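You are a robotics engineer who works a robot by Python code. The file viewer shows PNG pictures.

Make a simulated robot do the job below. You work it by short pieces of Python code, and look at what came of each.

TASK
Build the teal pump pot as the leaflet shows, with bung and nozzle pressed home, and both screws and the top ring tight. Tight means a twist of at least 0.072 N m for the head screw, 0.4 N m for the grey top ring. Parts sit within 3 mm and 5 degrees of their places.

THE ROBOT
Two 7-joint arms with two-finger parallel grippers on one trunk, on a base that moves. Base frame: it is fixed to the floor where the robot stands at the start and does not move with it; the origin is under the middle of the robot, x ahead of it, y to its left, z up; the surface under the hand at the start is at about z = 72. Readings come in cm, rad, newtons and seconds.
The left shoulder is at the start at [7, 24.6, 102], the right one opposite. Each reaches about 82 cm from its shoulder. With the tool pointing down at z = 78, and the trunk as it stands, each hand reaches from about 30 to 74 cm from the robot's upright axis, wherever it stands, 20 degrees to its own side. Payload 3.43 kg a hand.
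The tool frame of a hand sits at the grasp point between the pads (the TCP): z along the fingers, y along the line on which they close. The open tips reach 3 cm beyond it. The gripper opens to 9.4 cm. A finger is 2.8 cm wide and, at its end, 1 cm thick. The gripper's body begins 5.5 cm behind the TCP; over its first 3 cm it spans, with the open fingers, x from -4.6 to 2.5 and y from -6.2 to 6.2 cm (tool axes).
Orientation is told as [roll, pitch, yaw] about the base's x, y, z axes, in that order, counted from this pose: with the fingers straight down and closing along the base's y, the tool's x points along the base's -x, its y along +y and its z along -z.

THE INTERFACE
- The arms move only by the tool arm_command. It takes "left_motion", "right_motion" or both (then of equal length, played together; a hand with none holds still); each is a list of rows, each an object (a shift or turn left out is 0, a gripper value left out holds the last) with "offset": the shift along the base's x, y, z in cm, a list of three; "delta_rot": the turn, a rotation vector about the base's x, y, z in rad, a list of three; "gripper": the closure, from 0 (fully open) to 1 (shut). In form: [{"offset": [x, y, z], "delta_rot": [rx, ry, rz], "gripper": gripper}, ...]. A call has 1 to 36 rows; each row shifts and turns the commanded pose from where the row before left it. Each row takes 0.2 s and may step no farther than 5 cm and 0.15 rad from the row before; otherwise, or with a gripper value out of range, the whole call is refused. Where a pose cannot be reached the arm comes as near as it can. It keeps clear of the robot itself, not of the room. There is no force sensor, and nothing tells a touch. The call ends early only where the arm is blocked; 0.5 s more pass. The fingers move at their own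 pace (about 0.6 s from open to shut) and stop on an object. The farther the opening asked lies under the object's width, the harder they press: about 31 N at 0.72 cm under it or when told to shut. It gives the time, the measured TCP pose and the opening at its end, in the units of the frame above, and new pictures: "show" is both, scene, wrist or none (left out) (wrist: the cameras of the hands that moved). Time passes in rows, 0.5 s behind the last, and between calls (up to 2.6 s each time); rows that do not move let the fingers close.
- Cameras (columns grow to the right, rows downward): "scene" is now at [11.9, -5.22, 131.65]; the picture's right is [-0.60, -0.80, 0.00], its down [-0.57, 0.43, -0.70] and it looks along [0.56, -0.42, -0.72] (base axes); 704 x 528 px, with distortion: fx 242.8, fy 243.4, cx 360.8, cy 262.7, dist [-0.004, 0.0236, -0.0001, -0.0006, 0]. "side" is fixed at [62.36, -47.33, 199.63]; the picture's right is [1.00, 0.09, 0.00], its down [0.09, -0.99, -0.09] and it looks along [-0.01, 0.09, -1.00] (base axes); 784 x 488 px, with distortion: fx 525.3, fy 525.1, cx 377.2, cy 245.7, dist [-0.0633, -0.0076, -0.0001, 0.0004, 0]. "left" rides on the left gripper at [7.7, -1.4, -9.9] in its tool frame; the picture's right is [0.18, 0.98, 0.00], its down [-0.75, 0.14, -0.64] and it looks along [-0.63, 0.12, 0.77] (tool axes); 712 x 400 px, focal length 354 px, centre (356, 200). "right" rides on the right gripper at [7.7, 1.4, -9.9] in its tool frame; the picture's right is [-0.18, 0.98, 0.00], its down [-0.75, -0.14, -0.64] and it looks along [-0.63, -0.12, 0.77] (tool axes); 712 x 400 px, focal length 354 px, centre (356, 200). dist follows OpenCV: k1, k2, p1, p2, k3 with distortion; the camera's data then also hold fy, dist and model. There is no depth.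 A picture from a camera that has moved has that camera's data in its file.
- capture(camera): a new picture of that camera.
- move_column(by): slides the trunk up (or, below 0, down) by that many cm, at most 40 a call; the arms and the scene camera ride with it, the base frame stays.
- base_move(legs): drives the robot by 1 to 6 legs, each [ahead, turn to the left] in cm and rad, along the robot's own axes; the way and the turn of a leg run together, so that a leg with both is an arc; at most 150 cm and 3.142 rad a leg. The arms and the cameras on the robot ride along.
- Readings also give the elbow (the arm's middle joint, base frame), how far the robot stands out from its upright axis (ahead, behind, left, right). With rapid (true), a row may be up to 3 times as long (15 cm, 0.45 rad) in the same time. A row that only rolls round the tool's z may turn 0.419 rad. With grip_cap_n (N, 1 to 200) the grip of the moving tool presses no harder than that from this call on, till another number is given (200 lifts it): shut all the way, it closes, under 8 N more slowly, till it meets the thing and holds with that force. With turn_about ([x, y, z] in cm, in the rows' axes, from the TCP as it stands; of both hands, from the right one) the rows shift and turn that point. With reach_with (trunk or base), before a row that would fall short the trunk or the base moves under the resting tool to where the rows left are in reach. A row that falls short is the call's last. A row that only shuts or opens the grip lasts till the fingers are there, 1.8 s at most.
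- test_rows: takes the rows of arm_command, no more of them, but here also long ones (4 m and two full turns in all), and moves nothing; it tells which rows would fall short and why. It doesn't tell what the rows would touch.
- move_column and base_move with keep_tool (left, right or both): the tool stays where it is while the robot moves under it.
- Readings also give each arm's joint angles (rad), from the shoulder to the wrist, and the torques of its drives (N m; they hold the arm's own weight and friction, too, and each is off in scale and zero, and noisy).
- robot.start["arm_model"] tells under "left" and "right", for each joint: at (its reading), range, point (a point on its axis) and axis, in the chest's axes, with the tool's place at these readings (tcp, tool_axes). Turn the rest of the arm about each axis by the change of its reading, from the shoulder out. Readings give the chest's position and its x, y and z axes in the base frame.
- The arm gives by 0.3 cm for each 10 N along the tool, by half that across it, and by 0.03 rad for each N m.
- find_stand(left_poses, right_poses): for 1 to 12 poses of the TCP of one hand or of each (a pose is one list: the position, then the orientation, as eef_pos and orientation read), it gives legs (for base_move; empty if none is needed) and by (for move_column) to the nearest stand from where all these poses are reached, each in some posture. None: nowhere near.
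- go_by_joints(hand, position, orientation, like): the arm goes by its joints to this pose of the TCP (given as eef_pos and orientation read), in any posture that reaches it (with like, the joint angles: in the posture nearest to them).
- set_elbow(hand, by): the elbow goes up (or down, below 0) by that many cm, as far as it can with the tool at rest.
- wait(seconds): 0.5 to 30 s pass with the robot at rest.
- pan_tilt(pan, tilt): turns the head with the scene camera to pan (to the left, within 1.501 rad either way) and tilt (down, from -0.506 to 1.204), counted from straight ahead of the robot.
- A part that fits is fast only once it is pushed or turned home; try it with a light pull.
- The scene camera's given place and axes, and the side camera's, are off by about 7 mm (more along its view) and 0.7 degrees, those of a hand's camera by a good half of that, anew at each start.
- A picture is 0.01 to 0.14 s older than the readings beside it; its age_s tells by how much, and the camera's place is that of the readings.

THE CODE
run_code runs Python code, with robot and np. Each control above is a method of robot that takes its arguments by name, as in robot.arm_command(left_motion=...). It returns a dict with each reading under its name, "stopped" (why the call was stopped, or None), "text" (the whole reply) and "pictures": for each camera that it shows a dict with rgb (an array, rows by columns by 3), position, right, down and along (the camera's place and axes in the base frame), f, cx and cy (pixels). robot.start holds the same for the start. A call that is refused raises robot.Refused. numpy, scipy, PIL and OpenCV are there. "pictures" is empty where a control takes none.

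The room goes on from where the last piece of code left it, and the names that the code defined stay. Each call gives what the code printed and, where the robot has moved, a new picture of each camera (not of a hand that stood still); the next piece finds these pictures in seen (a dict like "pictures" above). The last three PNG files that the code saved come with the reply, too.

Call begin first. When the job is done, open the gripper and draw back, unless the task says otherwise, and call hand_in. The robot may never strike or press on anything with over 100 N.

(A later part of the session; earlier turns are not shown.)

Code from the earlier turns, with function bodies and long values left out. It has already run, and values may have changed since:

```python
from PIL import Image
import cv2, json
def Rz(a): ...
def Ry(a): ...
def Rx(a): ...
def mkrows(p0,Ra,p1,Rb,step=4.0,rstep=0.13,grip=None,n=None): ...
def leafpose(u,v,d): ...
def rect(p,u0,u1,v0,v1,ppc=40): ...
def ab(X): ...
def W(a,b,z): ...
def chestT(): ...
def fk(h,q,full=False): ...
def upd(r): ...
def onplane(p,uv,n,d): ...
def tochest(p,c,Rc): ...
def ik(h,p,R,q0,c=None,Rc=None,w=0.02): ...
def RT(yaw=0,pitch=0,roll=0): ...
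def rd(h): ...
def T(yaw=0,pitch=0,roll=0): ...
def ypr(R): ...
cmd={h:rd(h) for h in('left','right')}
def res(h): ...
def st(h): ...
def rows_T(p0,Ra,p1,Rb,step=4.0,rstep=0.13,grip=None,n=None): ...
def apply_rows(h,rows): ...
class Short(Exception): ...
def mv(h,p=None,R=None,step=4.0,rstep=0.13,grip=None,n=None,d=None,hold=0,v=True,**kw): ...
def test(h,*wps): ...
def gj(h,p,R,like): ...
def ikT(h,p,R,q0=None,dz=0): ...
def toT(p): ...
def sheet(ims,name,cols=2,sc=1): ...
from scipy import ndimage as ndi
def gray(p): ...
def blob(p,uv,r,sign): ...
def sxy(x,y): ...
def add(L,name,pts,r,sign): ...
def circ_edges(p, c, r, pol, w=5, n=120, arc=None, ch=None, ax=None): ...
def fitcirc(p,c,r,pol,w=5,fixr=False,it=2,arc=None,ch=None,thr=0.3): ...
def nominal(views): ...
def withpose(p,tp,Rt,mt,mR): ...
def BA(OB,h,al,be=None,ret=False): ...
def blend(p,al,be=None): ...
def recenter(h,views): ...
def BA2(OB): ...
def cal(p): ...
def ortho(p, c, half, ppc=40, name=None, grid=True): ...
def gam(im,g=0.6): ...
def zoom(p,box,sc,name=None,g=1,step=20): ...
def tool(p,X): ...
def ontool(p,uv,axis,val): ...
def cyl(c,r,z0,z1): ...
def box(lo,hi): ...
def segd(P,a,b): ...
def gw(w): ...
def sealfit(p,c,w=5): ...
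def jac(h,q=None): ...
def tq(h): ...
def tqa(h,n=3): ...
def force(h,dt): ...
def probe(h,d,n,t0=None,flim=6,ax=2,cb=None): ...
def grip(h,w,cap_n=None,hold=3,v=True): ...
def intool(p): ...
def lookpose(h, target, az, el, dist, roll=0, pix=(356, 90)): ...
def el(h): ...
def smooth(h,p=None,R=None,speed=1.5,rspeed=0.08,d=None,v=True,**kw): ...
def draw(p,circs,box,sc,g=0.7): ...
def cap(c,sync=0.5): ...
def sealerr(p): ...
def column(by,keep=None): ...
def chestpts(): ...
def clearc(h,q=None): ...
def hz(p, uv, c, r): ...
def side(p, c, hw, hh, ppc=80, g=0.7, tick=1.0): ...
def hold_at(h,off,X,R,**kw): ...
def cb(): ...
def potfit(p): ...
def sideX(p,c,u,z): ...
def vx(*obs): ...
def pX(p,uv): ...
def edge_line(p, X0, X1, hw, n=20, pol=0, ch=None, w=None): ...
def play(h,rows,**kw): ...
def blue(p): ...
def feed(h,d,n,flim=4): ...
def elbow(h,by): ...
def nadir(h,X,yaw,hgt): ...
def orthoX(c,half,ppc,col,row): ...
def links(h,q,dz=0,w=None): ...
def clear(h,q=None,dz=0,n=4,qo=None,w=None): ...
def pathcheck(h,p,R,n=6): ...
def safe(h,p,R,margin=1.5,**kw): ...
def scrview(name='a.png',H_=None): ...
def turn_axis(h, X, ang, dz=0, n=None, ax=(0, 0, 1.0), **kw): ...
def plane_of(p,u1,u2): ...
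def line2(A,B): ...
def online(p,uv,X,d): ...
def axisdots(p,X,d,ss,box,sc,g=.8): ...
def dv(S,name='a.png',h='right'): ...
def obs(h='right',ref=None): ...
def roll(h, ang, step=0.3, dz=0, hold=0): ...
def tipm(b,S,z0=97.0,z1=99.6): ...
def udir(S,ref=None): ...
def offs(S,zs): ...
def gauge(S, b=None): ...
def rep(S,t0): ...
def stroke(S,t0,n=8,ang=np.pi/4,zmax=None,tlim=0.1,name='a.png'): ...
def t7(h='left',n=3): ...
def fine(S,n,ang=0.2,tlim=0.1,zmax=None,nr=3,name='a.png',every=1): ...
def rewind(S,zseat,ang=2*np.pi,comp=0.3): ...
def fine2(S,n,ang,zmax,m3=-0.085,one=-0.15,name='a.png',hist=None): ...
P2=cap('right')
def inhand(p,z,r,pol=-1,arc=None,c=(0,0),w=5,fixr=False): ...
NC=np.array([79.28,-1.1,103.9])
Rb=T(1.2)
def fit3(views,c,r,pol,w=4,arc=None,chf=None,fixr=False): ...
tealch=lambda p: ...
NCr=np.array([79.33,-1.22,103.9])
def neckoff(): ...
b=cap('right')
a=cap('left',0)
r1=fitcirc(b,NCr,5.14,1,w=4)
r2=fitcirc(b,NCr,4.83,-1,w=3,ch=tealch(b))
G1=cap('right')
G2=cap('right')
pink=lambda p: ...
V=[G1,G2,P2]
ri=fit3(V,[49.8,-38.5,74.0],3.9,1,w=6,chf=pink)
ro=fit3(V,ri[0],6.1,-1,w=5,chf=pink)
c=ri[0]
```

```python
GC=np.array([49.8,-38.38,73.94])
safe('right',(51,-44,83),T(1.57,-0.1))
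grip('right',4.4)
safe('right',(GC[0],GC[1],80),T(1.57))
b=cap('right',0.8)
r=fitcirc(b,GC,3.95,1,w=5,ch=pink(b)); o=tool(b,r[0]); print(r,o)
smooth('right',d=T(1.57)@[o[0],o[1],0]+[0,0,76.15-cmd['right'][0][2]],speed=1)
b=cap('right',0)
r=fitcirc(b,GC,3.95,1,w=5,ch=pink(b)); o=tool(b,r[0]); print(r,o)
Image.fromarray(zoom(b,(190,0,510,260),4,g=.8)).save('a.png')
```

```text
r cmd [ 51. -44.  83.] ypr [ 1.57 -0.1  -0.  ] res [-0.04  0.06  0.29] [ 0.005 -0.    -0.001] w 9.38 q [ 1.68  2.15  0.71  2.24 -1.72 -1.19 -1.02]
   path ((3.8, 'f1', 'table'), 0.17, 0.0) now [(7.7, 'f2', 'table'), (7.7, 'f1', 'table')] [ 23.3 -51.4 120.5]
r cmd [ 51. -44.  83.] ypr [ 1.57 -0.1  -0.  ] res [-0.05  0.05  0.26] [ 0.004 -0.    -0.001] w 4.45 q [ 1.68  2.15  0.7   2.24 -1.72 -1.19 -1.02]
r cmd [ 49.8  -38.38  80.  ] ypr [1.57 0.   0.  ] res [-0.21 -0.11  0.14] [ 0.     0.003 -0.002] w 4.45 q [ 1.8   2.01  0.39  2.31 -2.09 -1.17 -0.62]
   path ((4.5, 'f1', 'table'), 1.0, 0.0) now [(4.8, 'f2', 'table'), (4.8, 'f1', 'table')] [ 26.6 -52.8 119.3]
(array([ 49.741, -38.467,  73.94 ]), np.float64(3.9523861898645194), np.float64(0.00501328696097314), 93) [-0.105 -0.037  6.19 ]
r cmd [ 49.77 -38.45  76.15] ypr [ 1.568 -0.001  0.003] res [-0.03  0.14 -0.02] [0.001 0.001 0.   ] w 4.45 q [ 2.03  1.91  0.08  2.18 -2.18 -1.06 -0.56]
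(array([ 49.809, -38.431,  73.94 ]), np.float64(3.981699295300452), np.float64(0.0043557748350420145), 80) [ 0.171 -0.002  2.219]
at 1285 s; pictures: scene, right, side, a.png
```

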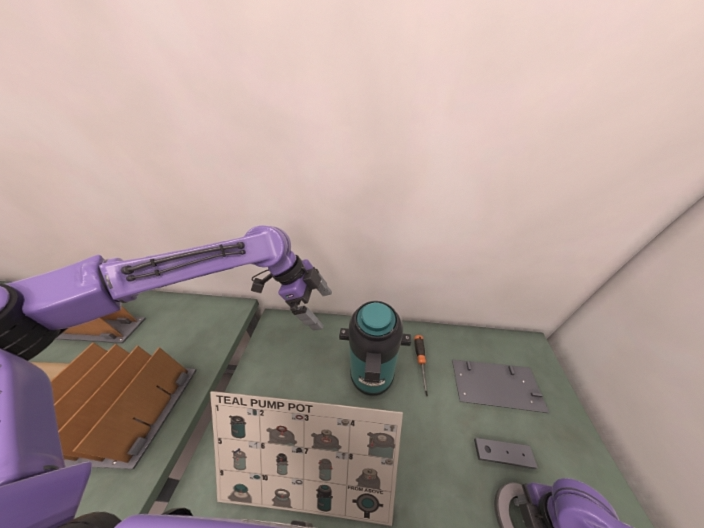

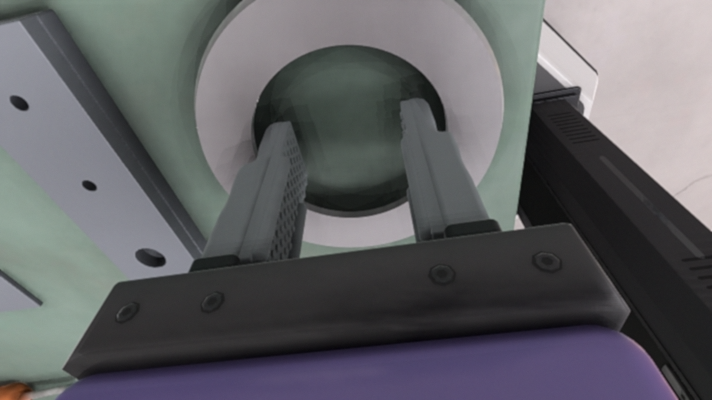

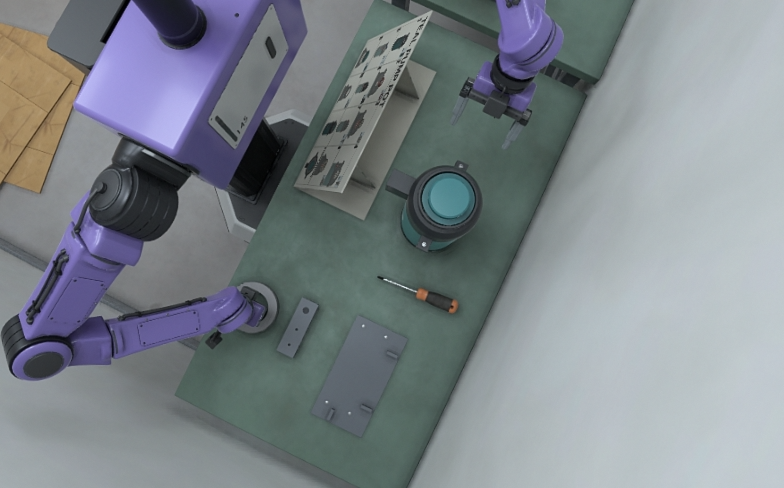

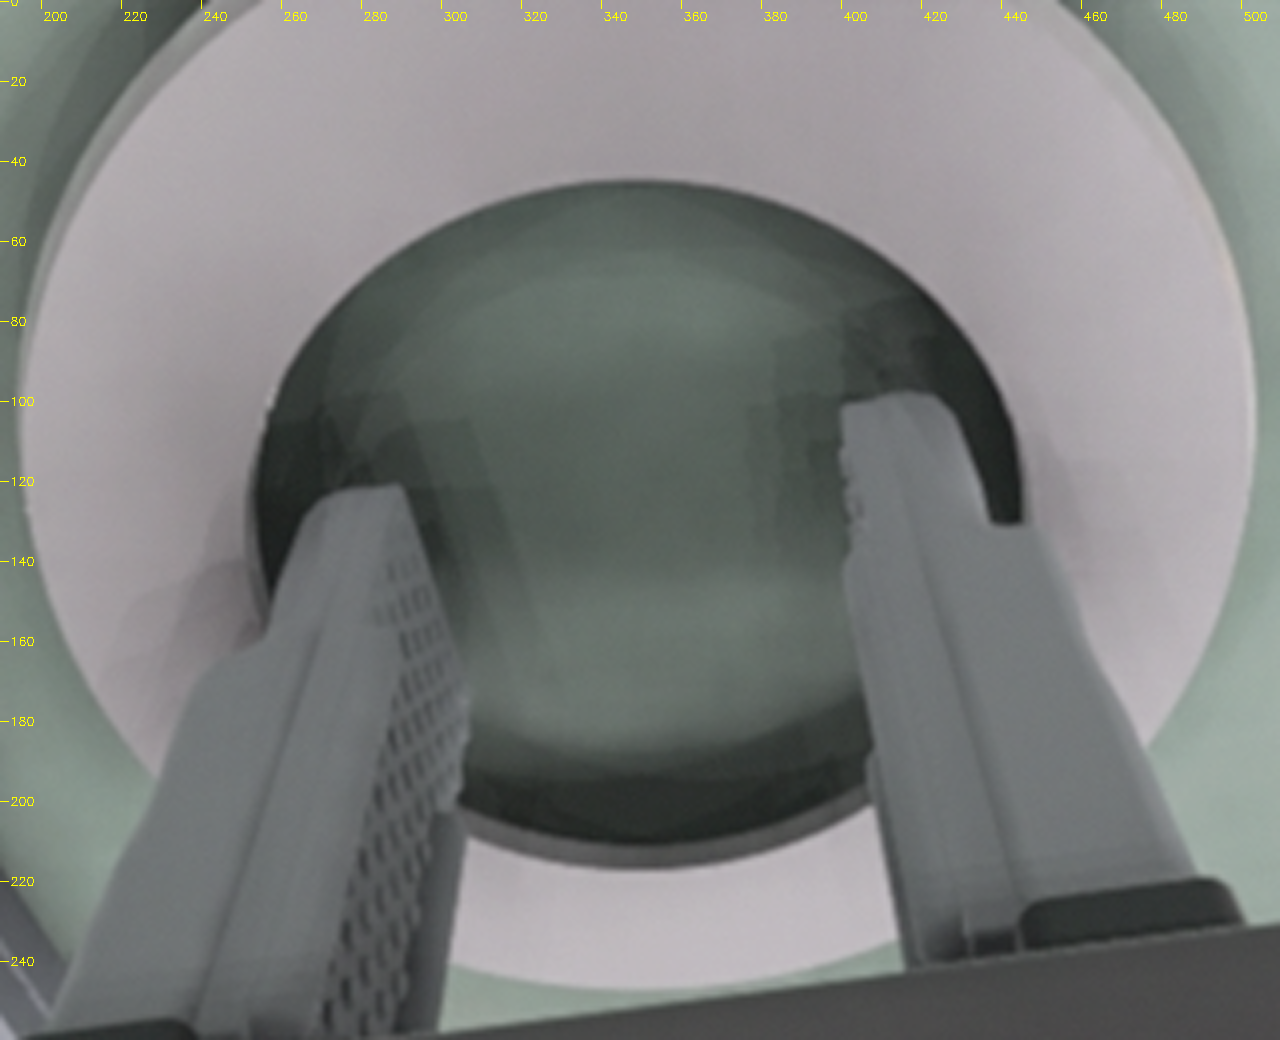

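```python
mv('right',d=T(1.57)@[0.12,0,0],v=False,hold=1)
grip('right',5.2)
grip('right',6.3,cap_n=18,hold=6)
def ringin(p,z=-2.2):
    q=intool(p); c,r,e,n=fitcirc(q,[0,0,z],3.95,1,w=6,ch=pink(p)); c2,r2,e2,n2=fitcirc(q,c,6.06,-1,w=3,ch=pink(p)); return np.round(c,2),round(r,3),round(e,3),np.round(c2,2),round(r2,3)
b0=cap('right',0); print(ringin(b0))
smooth('right',d=[0,0,1.0],speed=0.4)
b=cap('right'); print(ringin(b))
upd(robot.wait(seconds=5)); b=cap('right',0); print(ringin(b))
sheet([zoom(b0,(190,0,510,260),3),zoom(b,(190,0,510,260),3)],'a.png',2)
```

```text
r cmd [ 49.77 -38.57  76.15] ypr [ 1.568 -0.001  0.003] res [0.08 0.22 0.01] [0.001 0.    0.   ] w 5.24 q [ 2.02  1.91  0.08  2.18 -2.18 -1.05 -0.56]
r cmd [ 49.77 -38.57  76.15] ypr [ 1.568 -0.001  0.003] res [0.09 0.23 0.01] [0.001 0.001 0.   ] w 5.68 q [ 2.02  1.91  0.08  2.18 -2.18 -1.05 -0.56]
(array([-0.03, -0.03, -2.2 ]), np.float64(3.98), np.float64(0.004), array([-0.01, -0.03, -2.2 ]), np.float64(6.088))
r cmd [ 49.77 -38.57  77.15] ypr [ 1.568 -0.001  0.003] res [0.01 0.3  0.  ] [0.001 0.    0.002] w 5.68 q [ 1.95  1.91  0.16  2.22 -2.17 -1.07 -0.56]
(array([-0.03, -0.03, -2.2 ]), np.float64(3.982), np.float64(0.004), array([-0.01, -0.04, -2.2 ]), np.float64(6.087))
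(array([-0.03, -0.03, -2.2 ]), np.float64(3.982), np.float64(0.004), array([-0.01, -0.03, -2.2 ]), np.float64(6.087))
at 1299 s; pictures: scene, right, side, a.png
```

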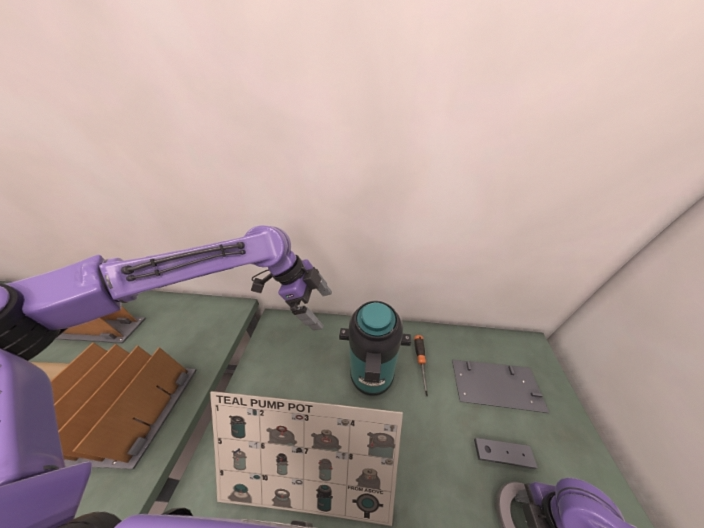

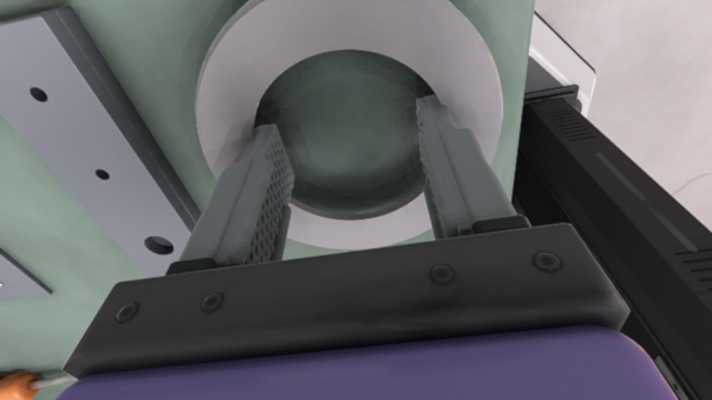

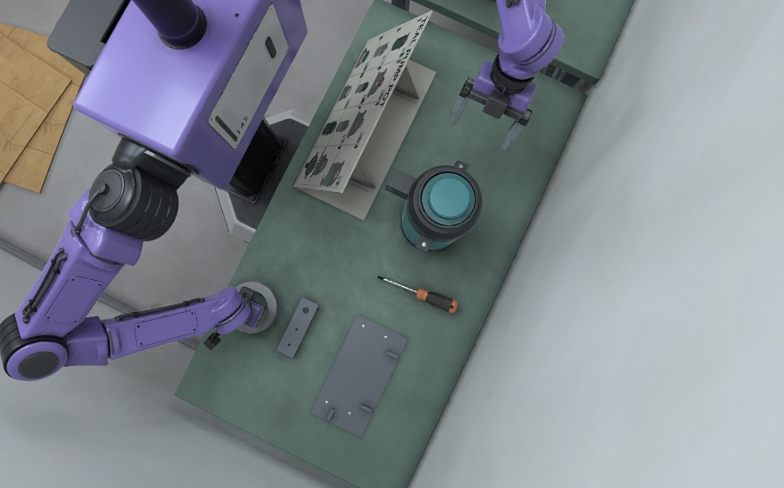

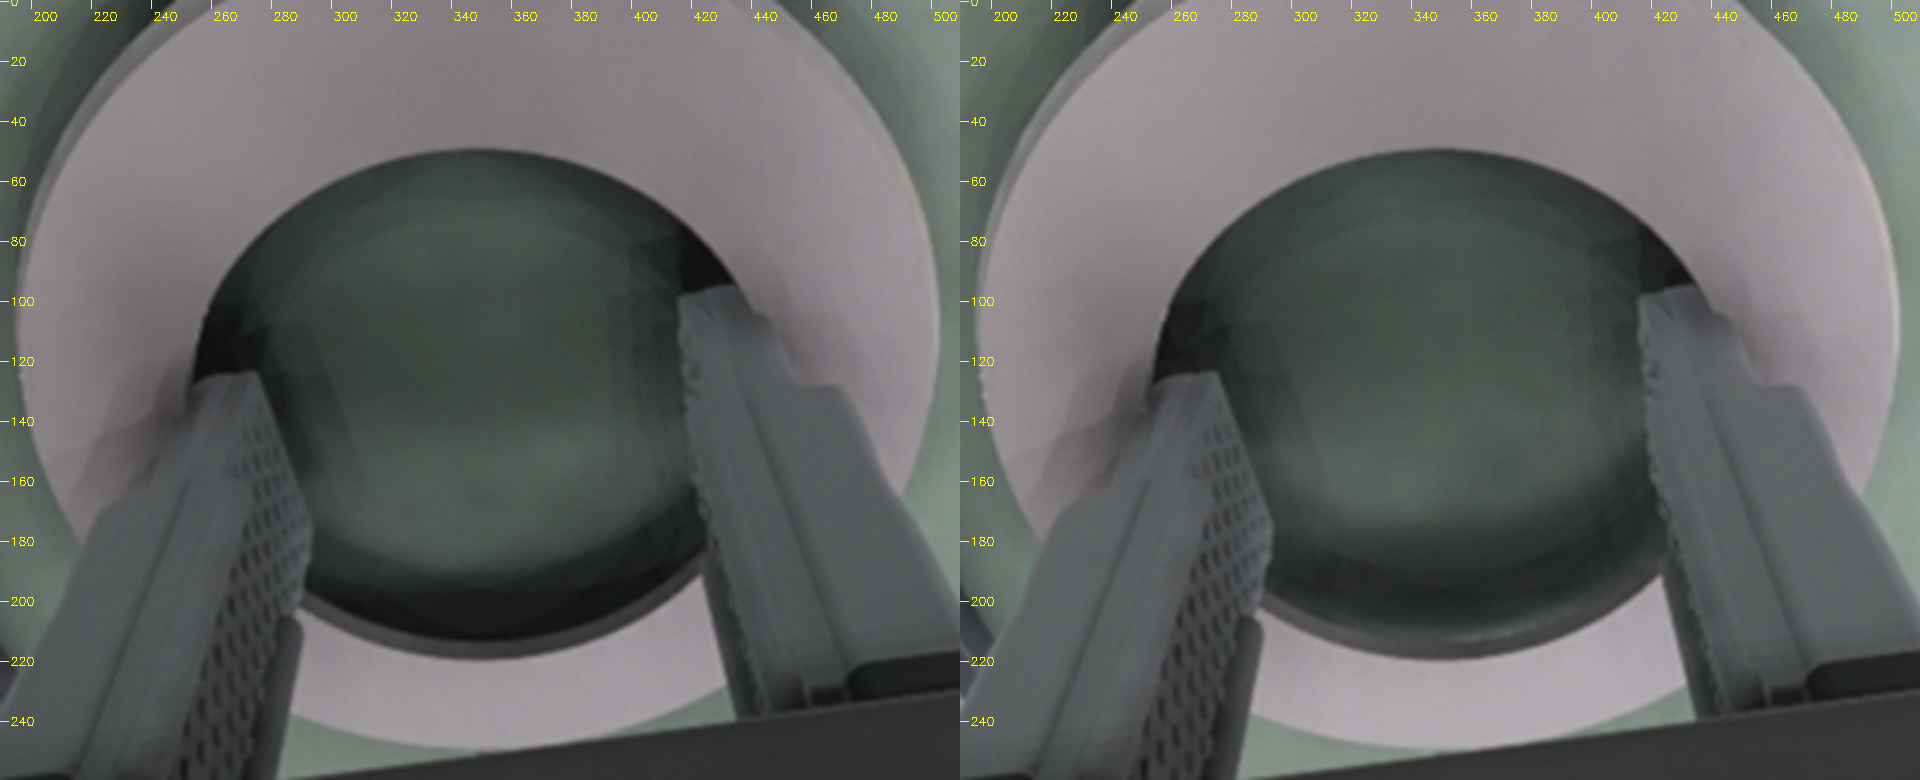

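```python
go=np.array([0.07,-0.03,2.12])
def ssafe(h,p,R,speed=3,rspeed=0.1,margin=1.5):
    w=pathcheck(h,p,R); tx=test(h,(p,R))
    if w[0][0]<margin or 'every row' not in tx: raise Exception('tight: %s %s'%(w,tx))
    smooth(h,p,R,speed=speed,rspeed=rspeed); print('   path',w,el(h))
smooth('right',d=[1,0,5],speed=2)
ssafe('right',(64,-36,93),T(1.57))
print(ringin(cap('right')))
ssafe('right',(74,-22,112),T(1.3))
print(ringin(cap('right')))
NCr=np.array([79.40,-1.2,103.9])
ssafe('right',np.array([NCr[0],NCr[1],110.5])-Rb@go,Rb)
b=cap('right',0.8); print(ringin(b))
a=cap('left',0)
Image.fromarray(zoom(b,(190,0,510,260),4,g=.8)).save('a.png')
```

```text
r cmd [ 50.79 -38.45  82.15] ypr [ 1.568 -0.001  0.003] res [-0.03 -0.05 -0.17] [0.001 0.002 0.002] w 5.68 q [ 1.76  2.    0.48  2.35 -2.02 -1.22 -0.61]
r cmd [ 64. -36.  93.] ypr [1.57 0.   0.  ] res [-0.02  0.12 -0.07] [ 0.002 -0.004 -0.001] w 5.68 q [ 1.98  1.63  0.73  2.3  -1.45 -1.51 -0.4 ]
   path ((8.4, 'f2', 'table'), 0.17, 0.0) [ 38.4 -55.2 122.9]
(array([-0.03, -0.04, -2.2 ]), np.float64(3.987), np.float64(0.005), array([-0.01, -0.04, -2.2 ]), np.float64(6.086))
r cmd [ 74. -22. 112.] ypr [1.3 0.  0. ] res [ 0.    0.28 -0.06] [-0.006  0.003  0.001] w 5.68 q [ 2.27  0.92  0.99  2.05 -0.7  -1.68  0.18]
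   path ((9.1, 'upper', 'rwall'), 0.17, 0.0) [ 53.1 -47.5 135.8]
(array([-0.03, -0.03, -2.2 ]), np.float64(3.987), np.float64(0.007), array([-0.01, -0.03, -2.2 ]), np.float64(6.09))
r cmd [ 79.4   -1.12 112.62] ypr [1.2 0.  0. ] res [0.12 0.02 0.05] [0.002 0.002 0.   ] w 5.68 q [ 2.11  0.22  1.13  1.52 -0.54 -1.58  0.38]
   path ((5.1, 'f2', 'pot'), 0.83, 0.0) [ 62.4 -29.4 137.9]
(array([-0.03, -0.03, -2.2 ]), np.float64(3.983), np.float64(0.004), array([-0.03, -0.07, -2.2 ]), np.float64(6.117))
at 1313 s; pictures: scene, right, side, a.png
```

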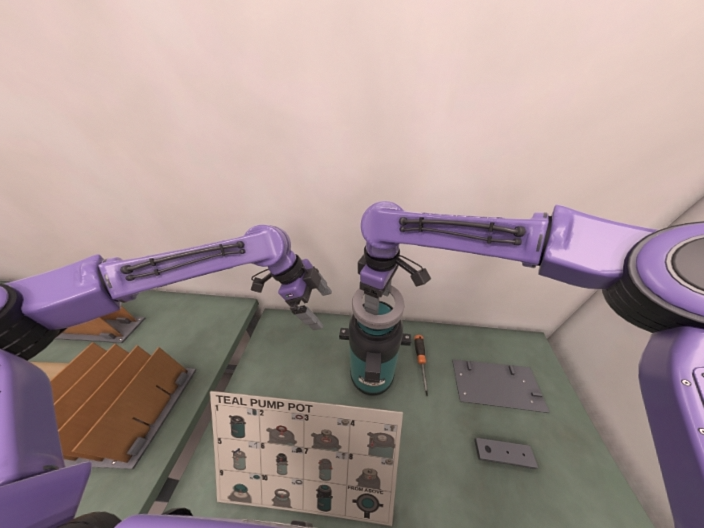

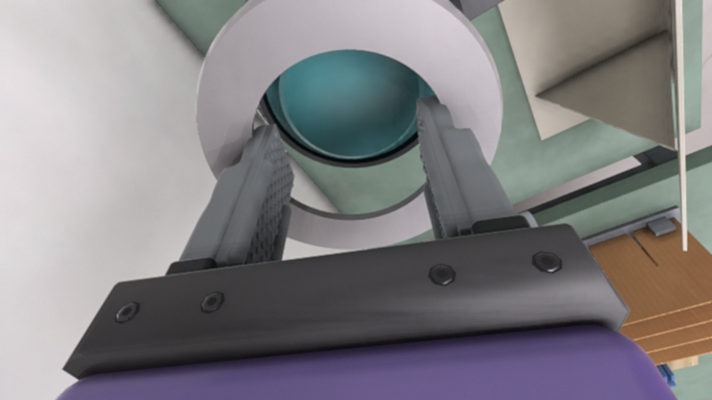

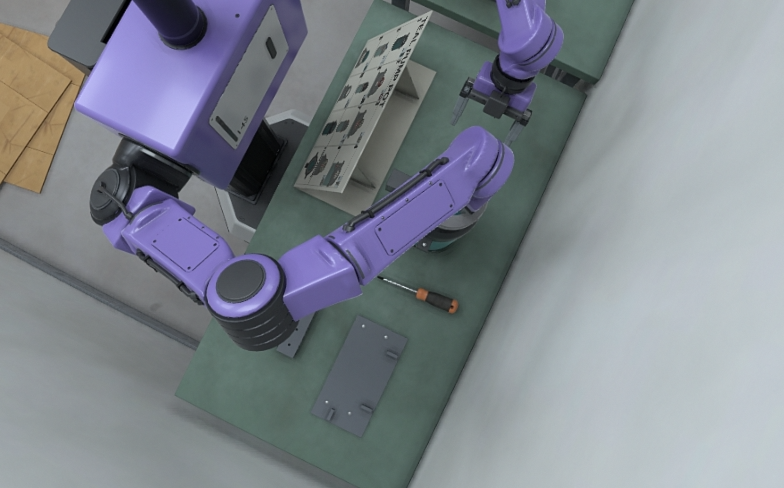

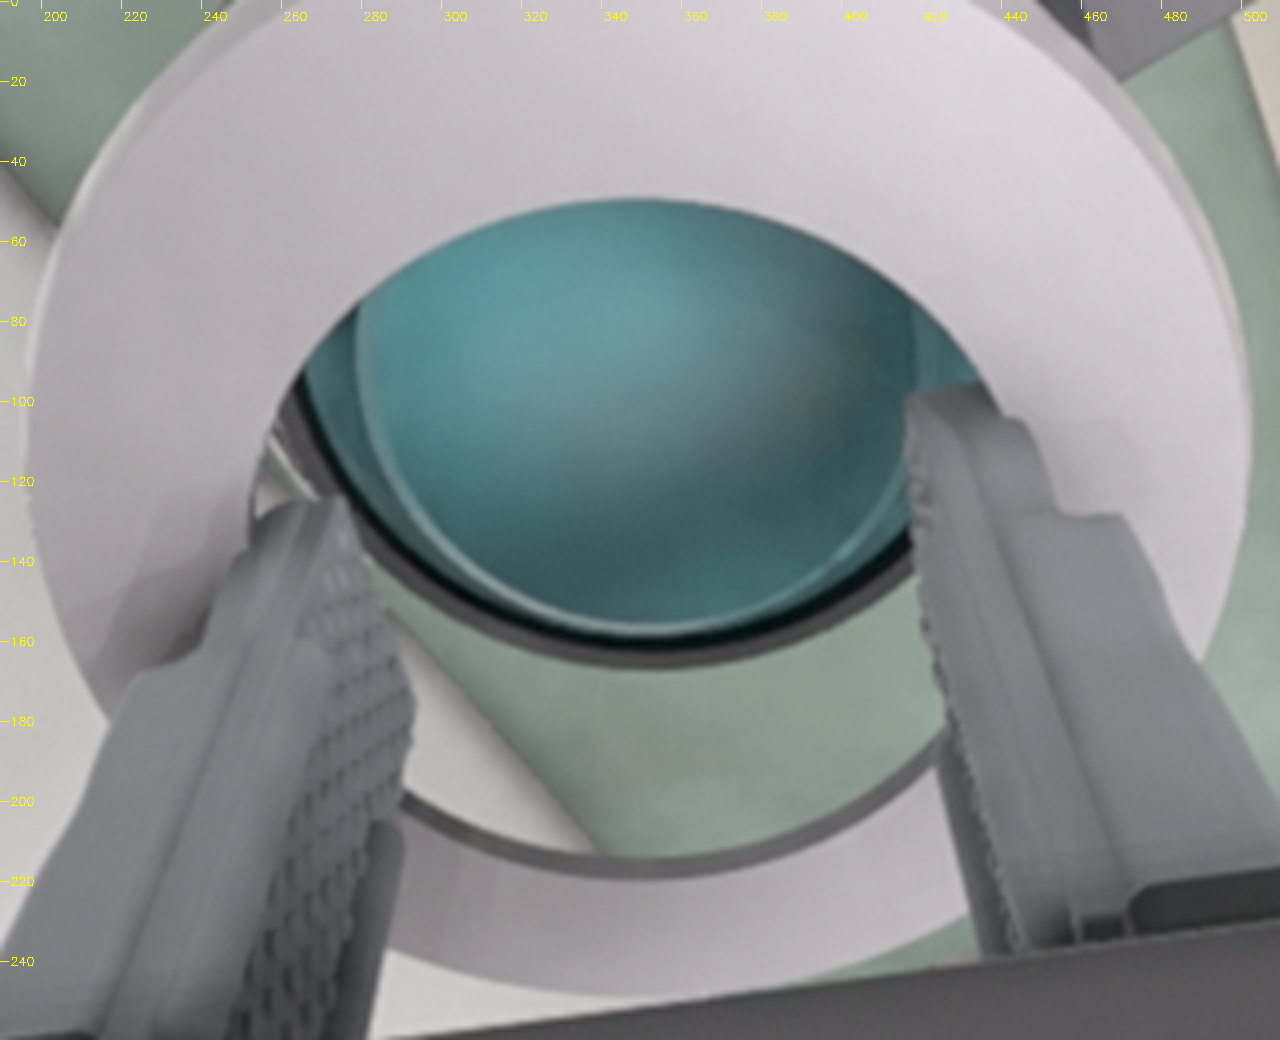

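```python
def neckoff2():
    b=cap('right',0); r=fitcirc(b,NCr,5.55,1,w=3,fixr=True,arc=(0.55,1.85)); r2=fitcirc(b,NCr,5.14,1,w=2.5,fixr=True,arc=(0.55,1.85)); return np.round(tool(b,r[0]),2),np.round(tool(b,r2[0]),2),b
print(neckoff2()[:2])
smooth('right',np.array([NCr[0],NCr[1],107.25])-Rb@go,Rb,speed=1)
o=neckoff2(); print(o[:2]); b=o[2]
a=cap('left',0)
sheet([side(a,NC+[0,0,0.5],7.5,3.5,80),draw(b,[(b['tp']+b['tR']@o[0],5.55,(255,0,0)),(b['tp']+b['tR']@o[1],5.14,(0,255,0))],(220,40,480,230),4,g=.7)],'a.png',1)
```

```text
(array([0.11, 0.1 , 8.76]), array([0.05, 0.11, 8.76]))
r cmd [ 79.4   -1.12 109.37] ypr [1.2 0.  0. ] res [-0.33  0.04  0.02] [ 0.005 -0.004  0.001] w 5.68 q [ 2.06  0.21  1.11  1.55 -0.63 -1.5   0.38]
(array([ 0.05, -0.18,  5.51]), array([-0.03, -0.19,  5.51]))
at 1316 s; pictures: scene, right, side, a.png
```

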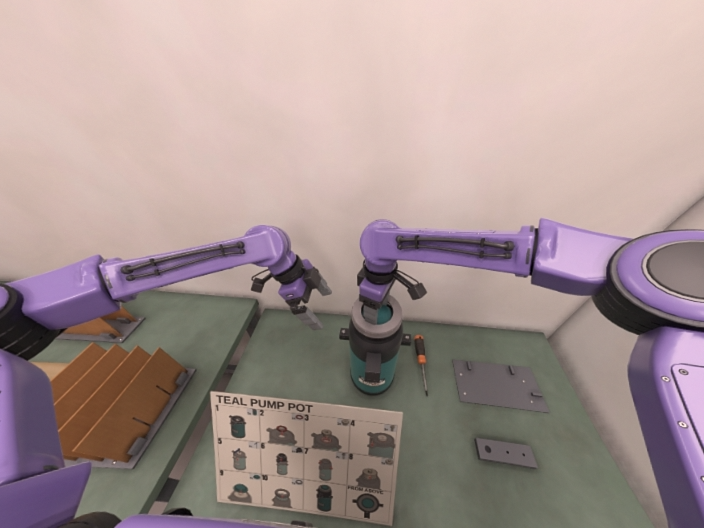

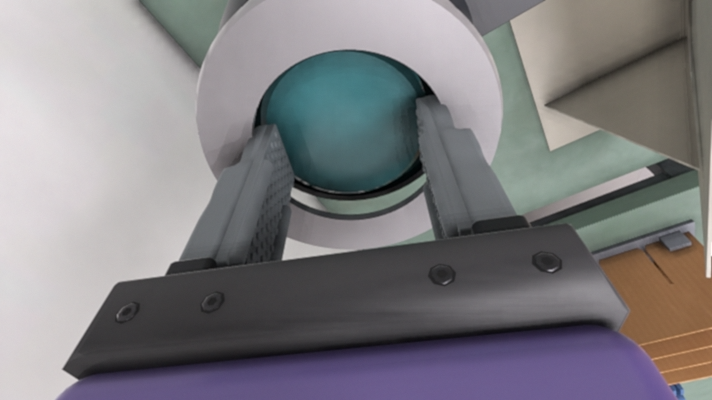

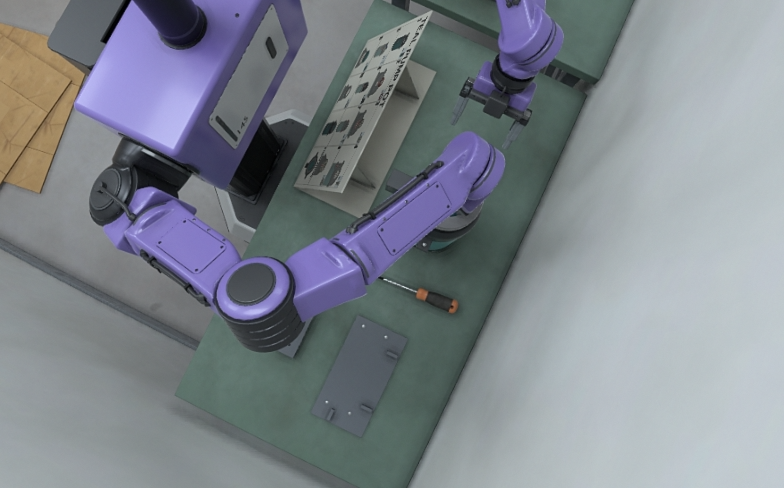

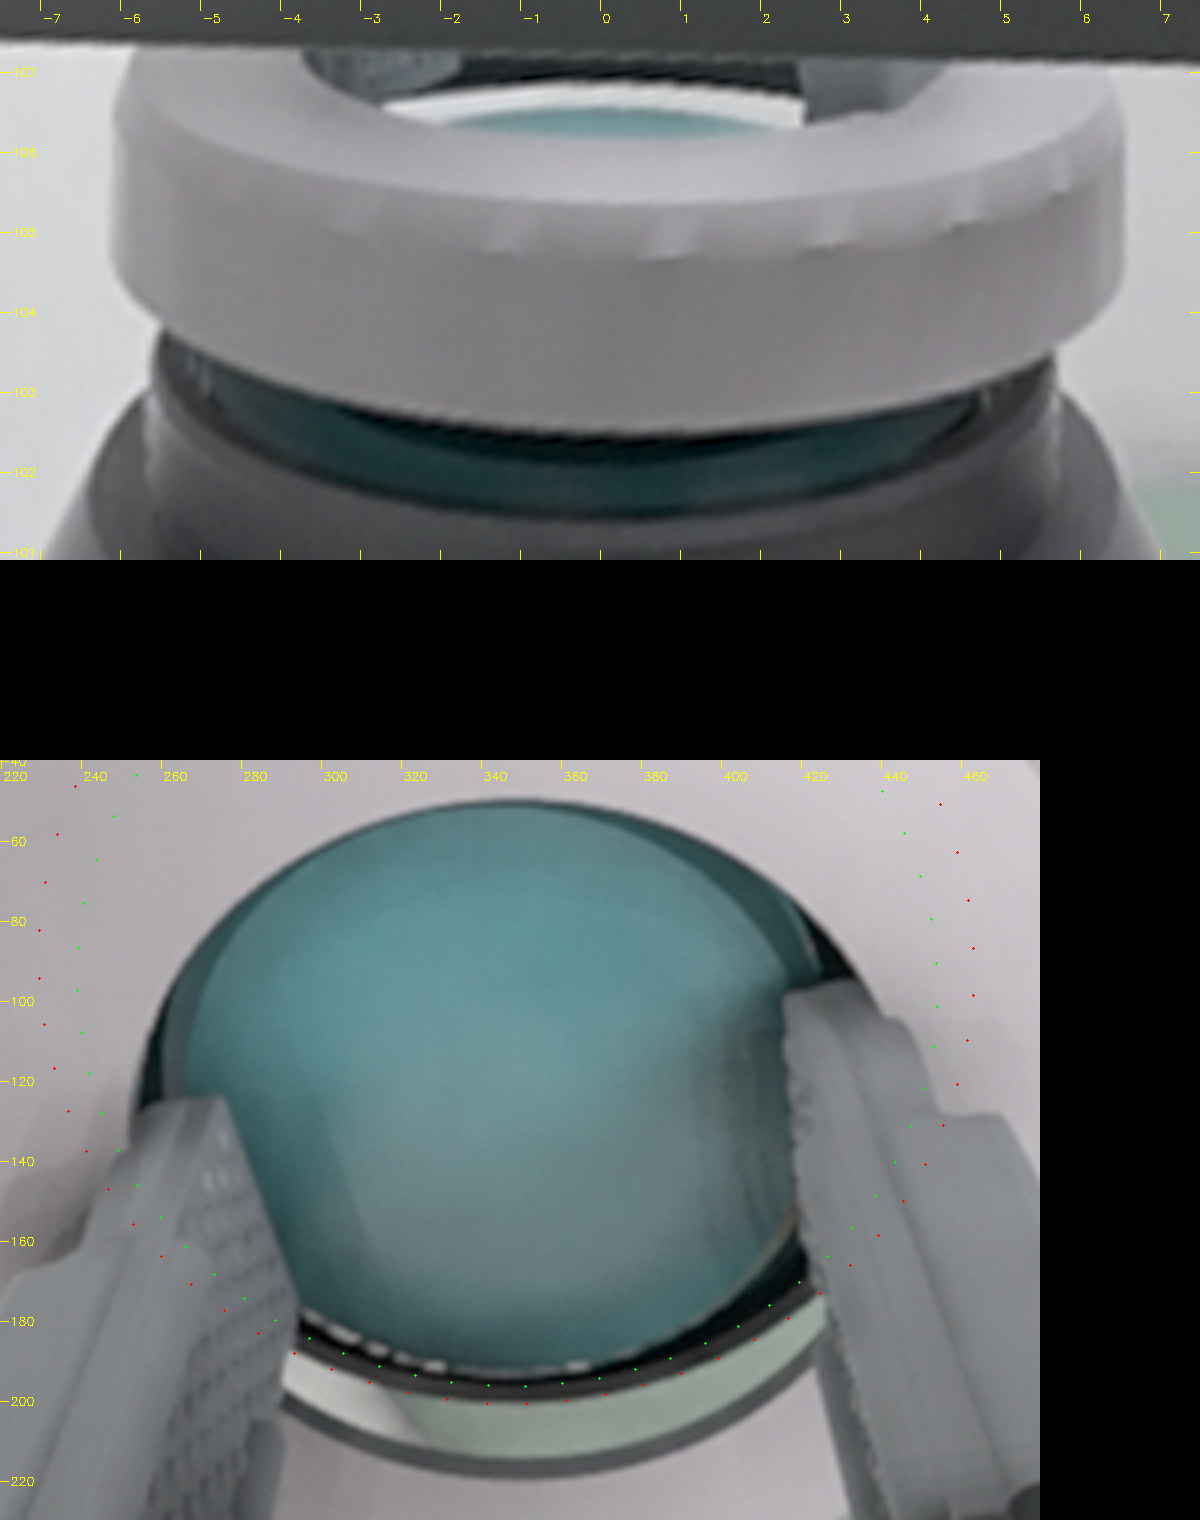

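```python
def silh(a,z,rng):
    # left/right silhouette edges against the bright wall on the upright plane through the neck
    ppc=50; im=side(a,np.array([NC[0],NC[1],z]),7.5,0.15,ppc,g=1,tick=0).astype(float).mean(2).mean(0); us=(np.arange(len(im))-7.5*ppc)/ppc
    g=np.gradient(ndi.gaussian_filter1d(im,1.5)); L=(us>-rng[1])&(us<-rng[0]); R=(us<rng[1])&(us>rng[0])
    return round(float(us[L][np.argmin(g[L])]),2),round(float(us[R][np.argmax(g[R])]),2)
t0=tqa('right',3).mean(0)
mv('right',d=[0.12,0.01,-0.38],hold=2,v=False)
for i in range(5):
    o=neckoff2(); e=(o[0]+o[1])/2-go; a=cap('left',0); s1=silh(a,105.0,(5.7,7)); s2=silh(a,103.3,(5.2,6.1))
    print(o[:2],np.round(e,2),s1,s2,'du',round((sum(s1)-sum(s2))/2,2),np.round(force('right',tq('right')-t0),1),rd('right')[0][2])
    if np.hypot(*e[:2])<0.06 or i==4: break
    mv('right',d=0.6*(Rb@[e[0],e[1],0]),hold=2,v=False)
b=o[2]
sheet([side(a,NC+[0,0,0.5],7.5,3.5,80),zoom(b,(220,40,480,230),4,g=.7)],'a.png',1)
```

```text
(array([ 0.09, -0.08,  5.1 ]), array([-0.03, -0.11,  5.11])) [-0.04 -0.06  2.99] (-6.2, 6.44) (-5.64, 5.74) du 0.07 [ 0.5  0.9 -1. ] 109.0
(array([0.12, 0.03, 5.16]), array([0.01, 0.04, 5.16])) [-0.01  0.06  3.04] (-6.32, 6.32) (-5.64, 5.74) du -0.05 [-0.1  0.2 -0.5] 109.13
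(array([0.11, 0.02, 5.16]), array([-0.  ,  0.02,  5.16])) [-0.02  0.05  3.04] (-6.32, 6.32) (-5.64, 5.74) du -0.05 [ 0.  -0.1  0.2] 109.13
at 1323 s; pictures: scene, right, side, a.png
```

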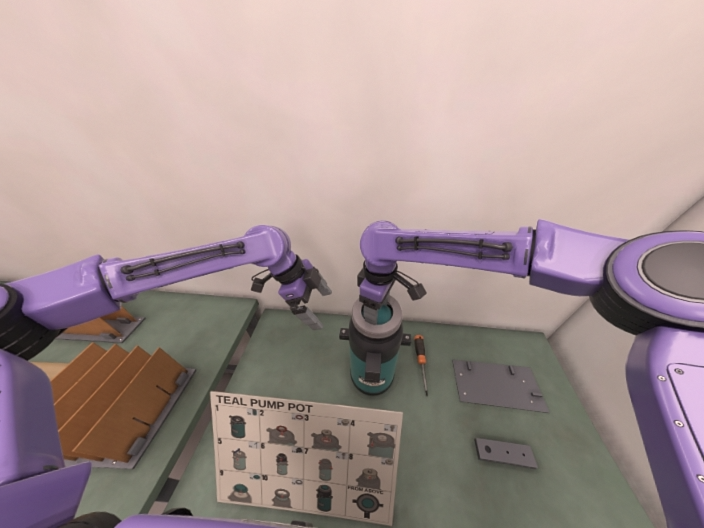

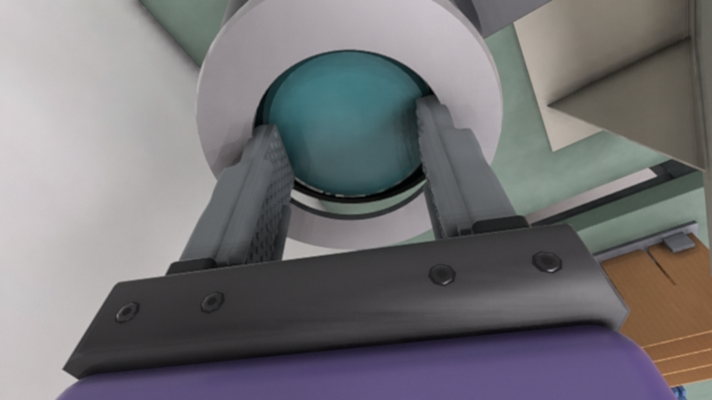

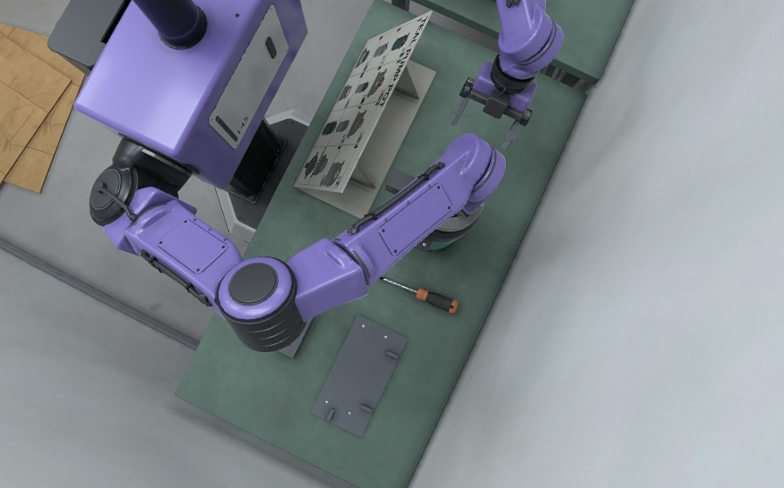

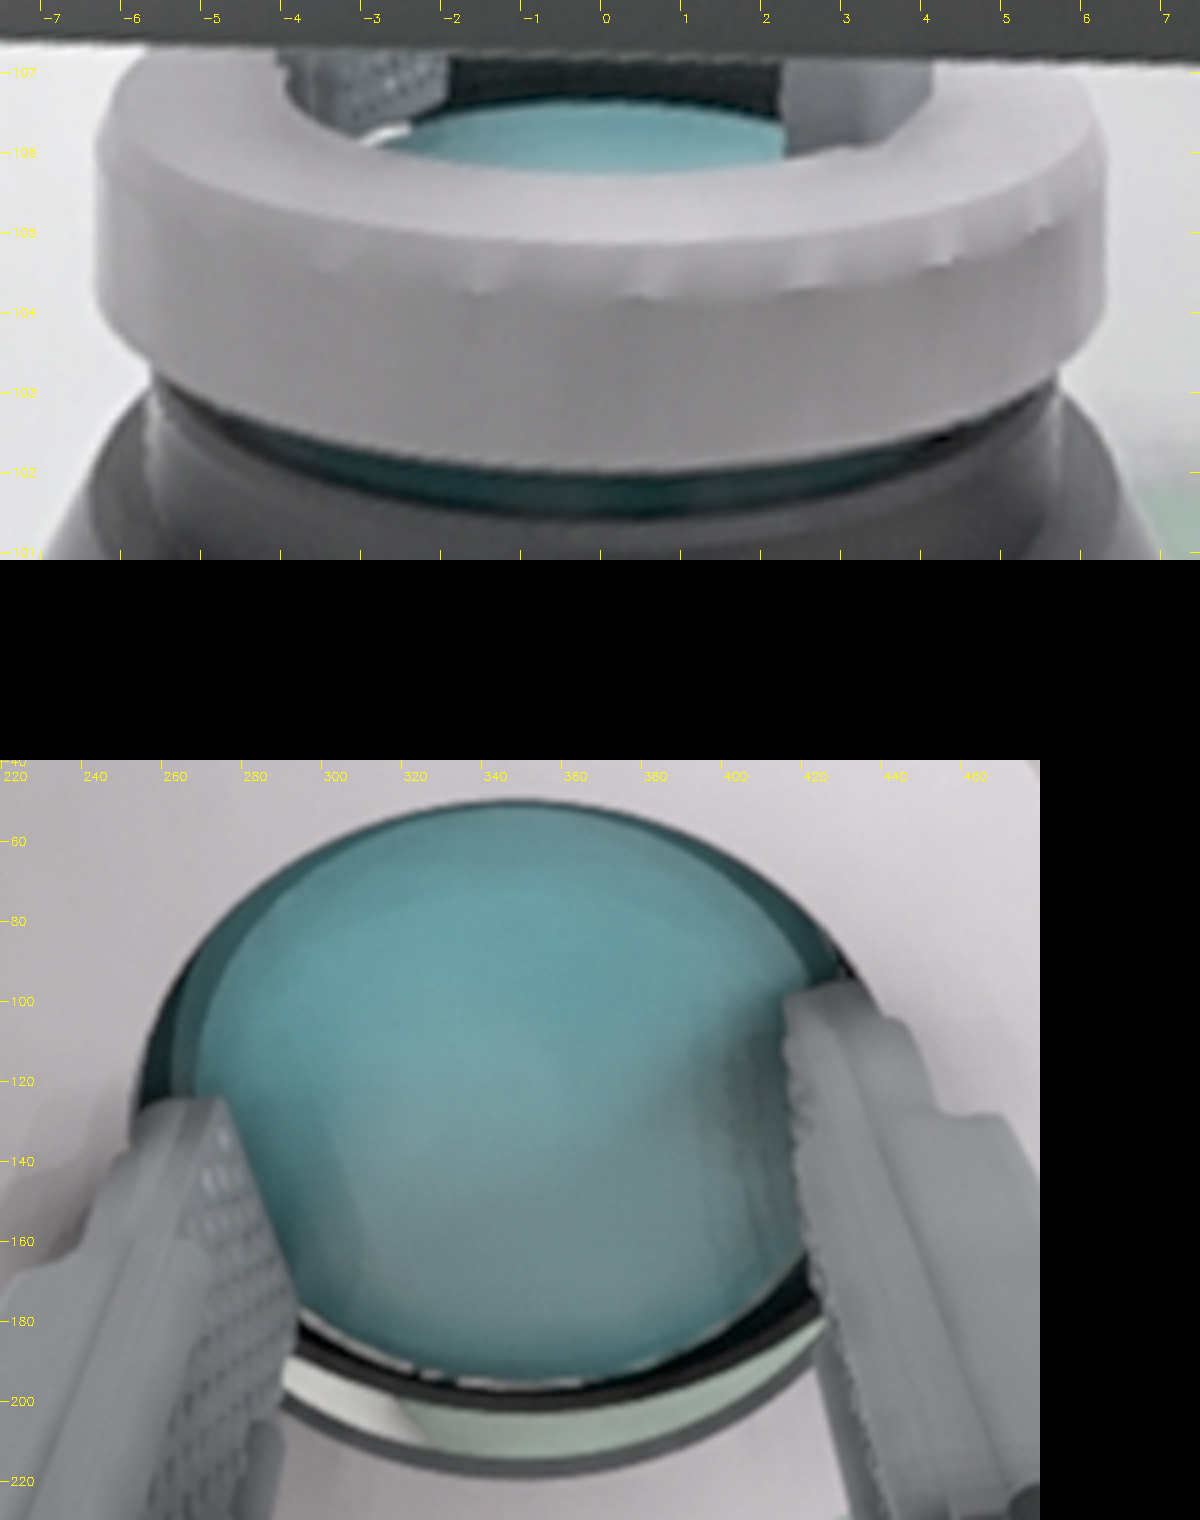

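```python
from PIL import Image
a=cap('left',0); o1,o2,b=neckoff2(); print(o1,o2, ringin(b))
print(silh(a,103.3,(5,6)), silh(a,105.6,(5.8,6.8)))
Image.fromarray(side(a,NC+[0,0,1.0],7.5,3.5,80)).save('a.png')
Image.fromarray(gam(cv2.resize(b['rgb'],None,fx=2,fy=2,interpolation=cv2.INTER_CUBIC),0.7)).save('b.png')
s=cap('scene'); Image.fromarray(cv2.resize(s['rgb'],None,fx=2,fy=2,interpolation=cv2.INTER_CUBIC)).save('c.png')
```

```text
[0.11 0.02 5.16] [-0.    0.02  5.16] (array([-0.03, -0.03, -2.2 ]), np.float64(3.975), np.float64(0.004), array([-0.02, -0.07, -2.2 ]), np.float64(6.116))
(-5.64, 5.74) (-6.32, 6.32)
at 1326 s; pictures: a.png, b.png, c.png
```

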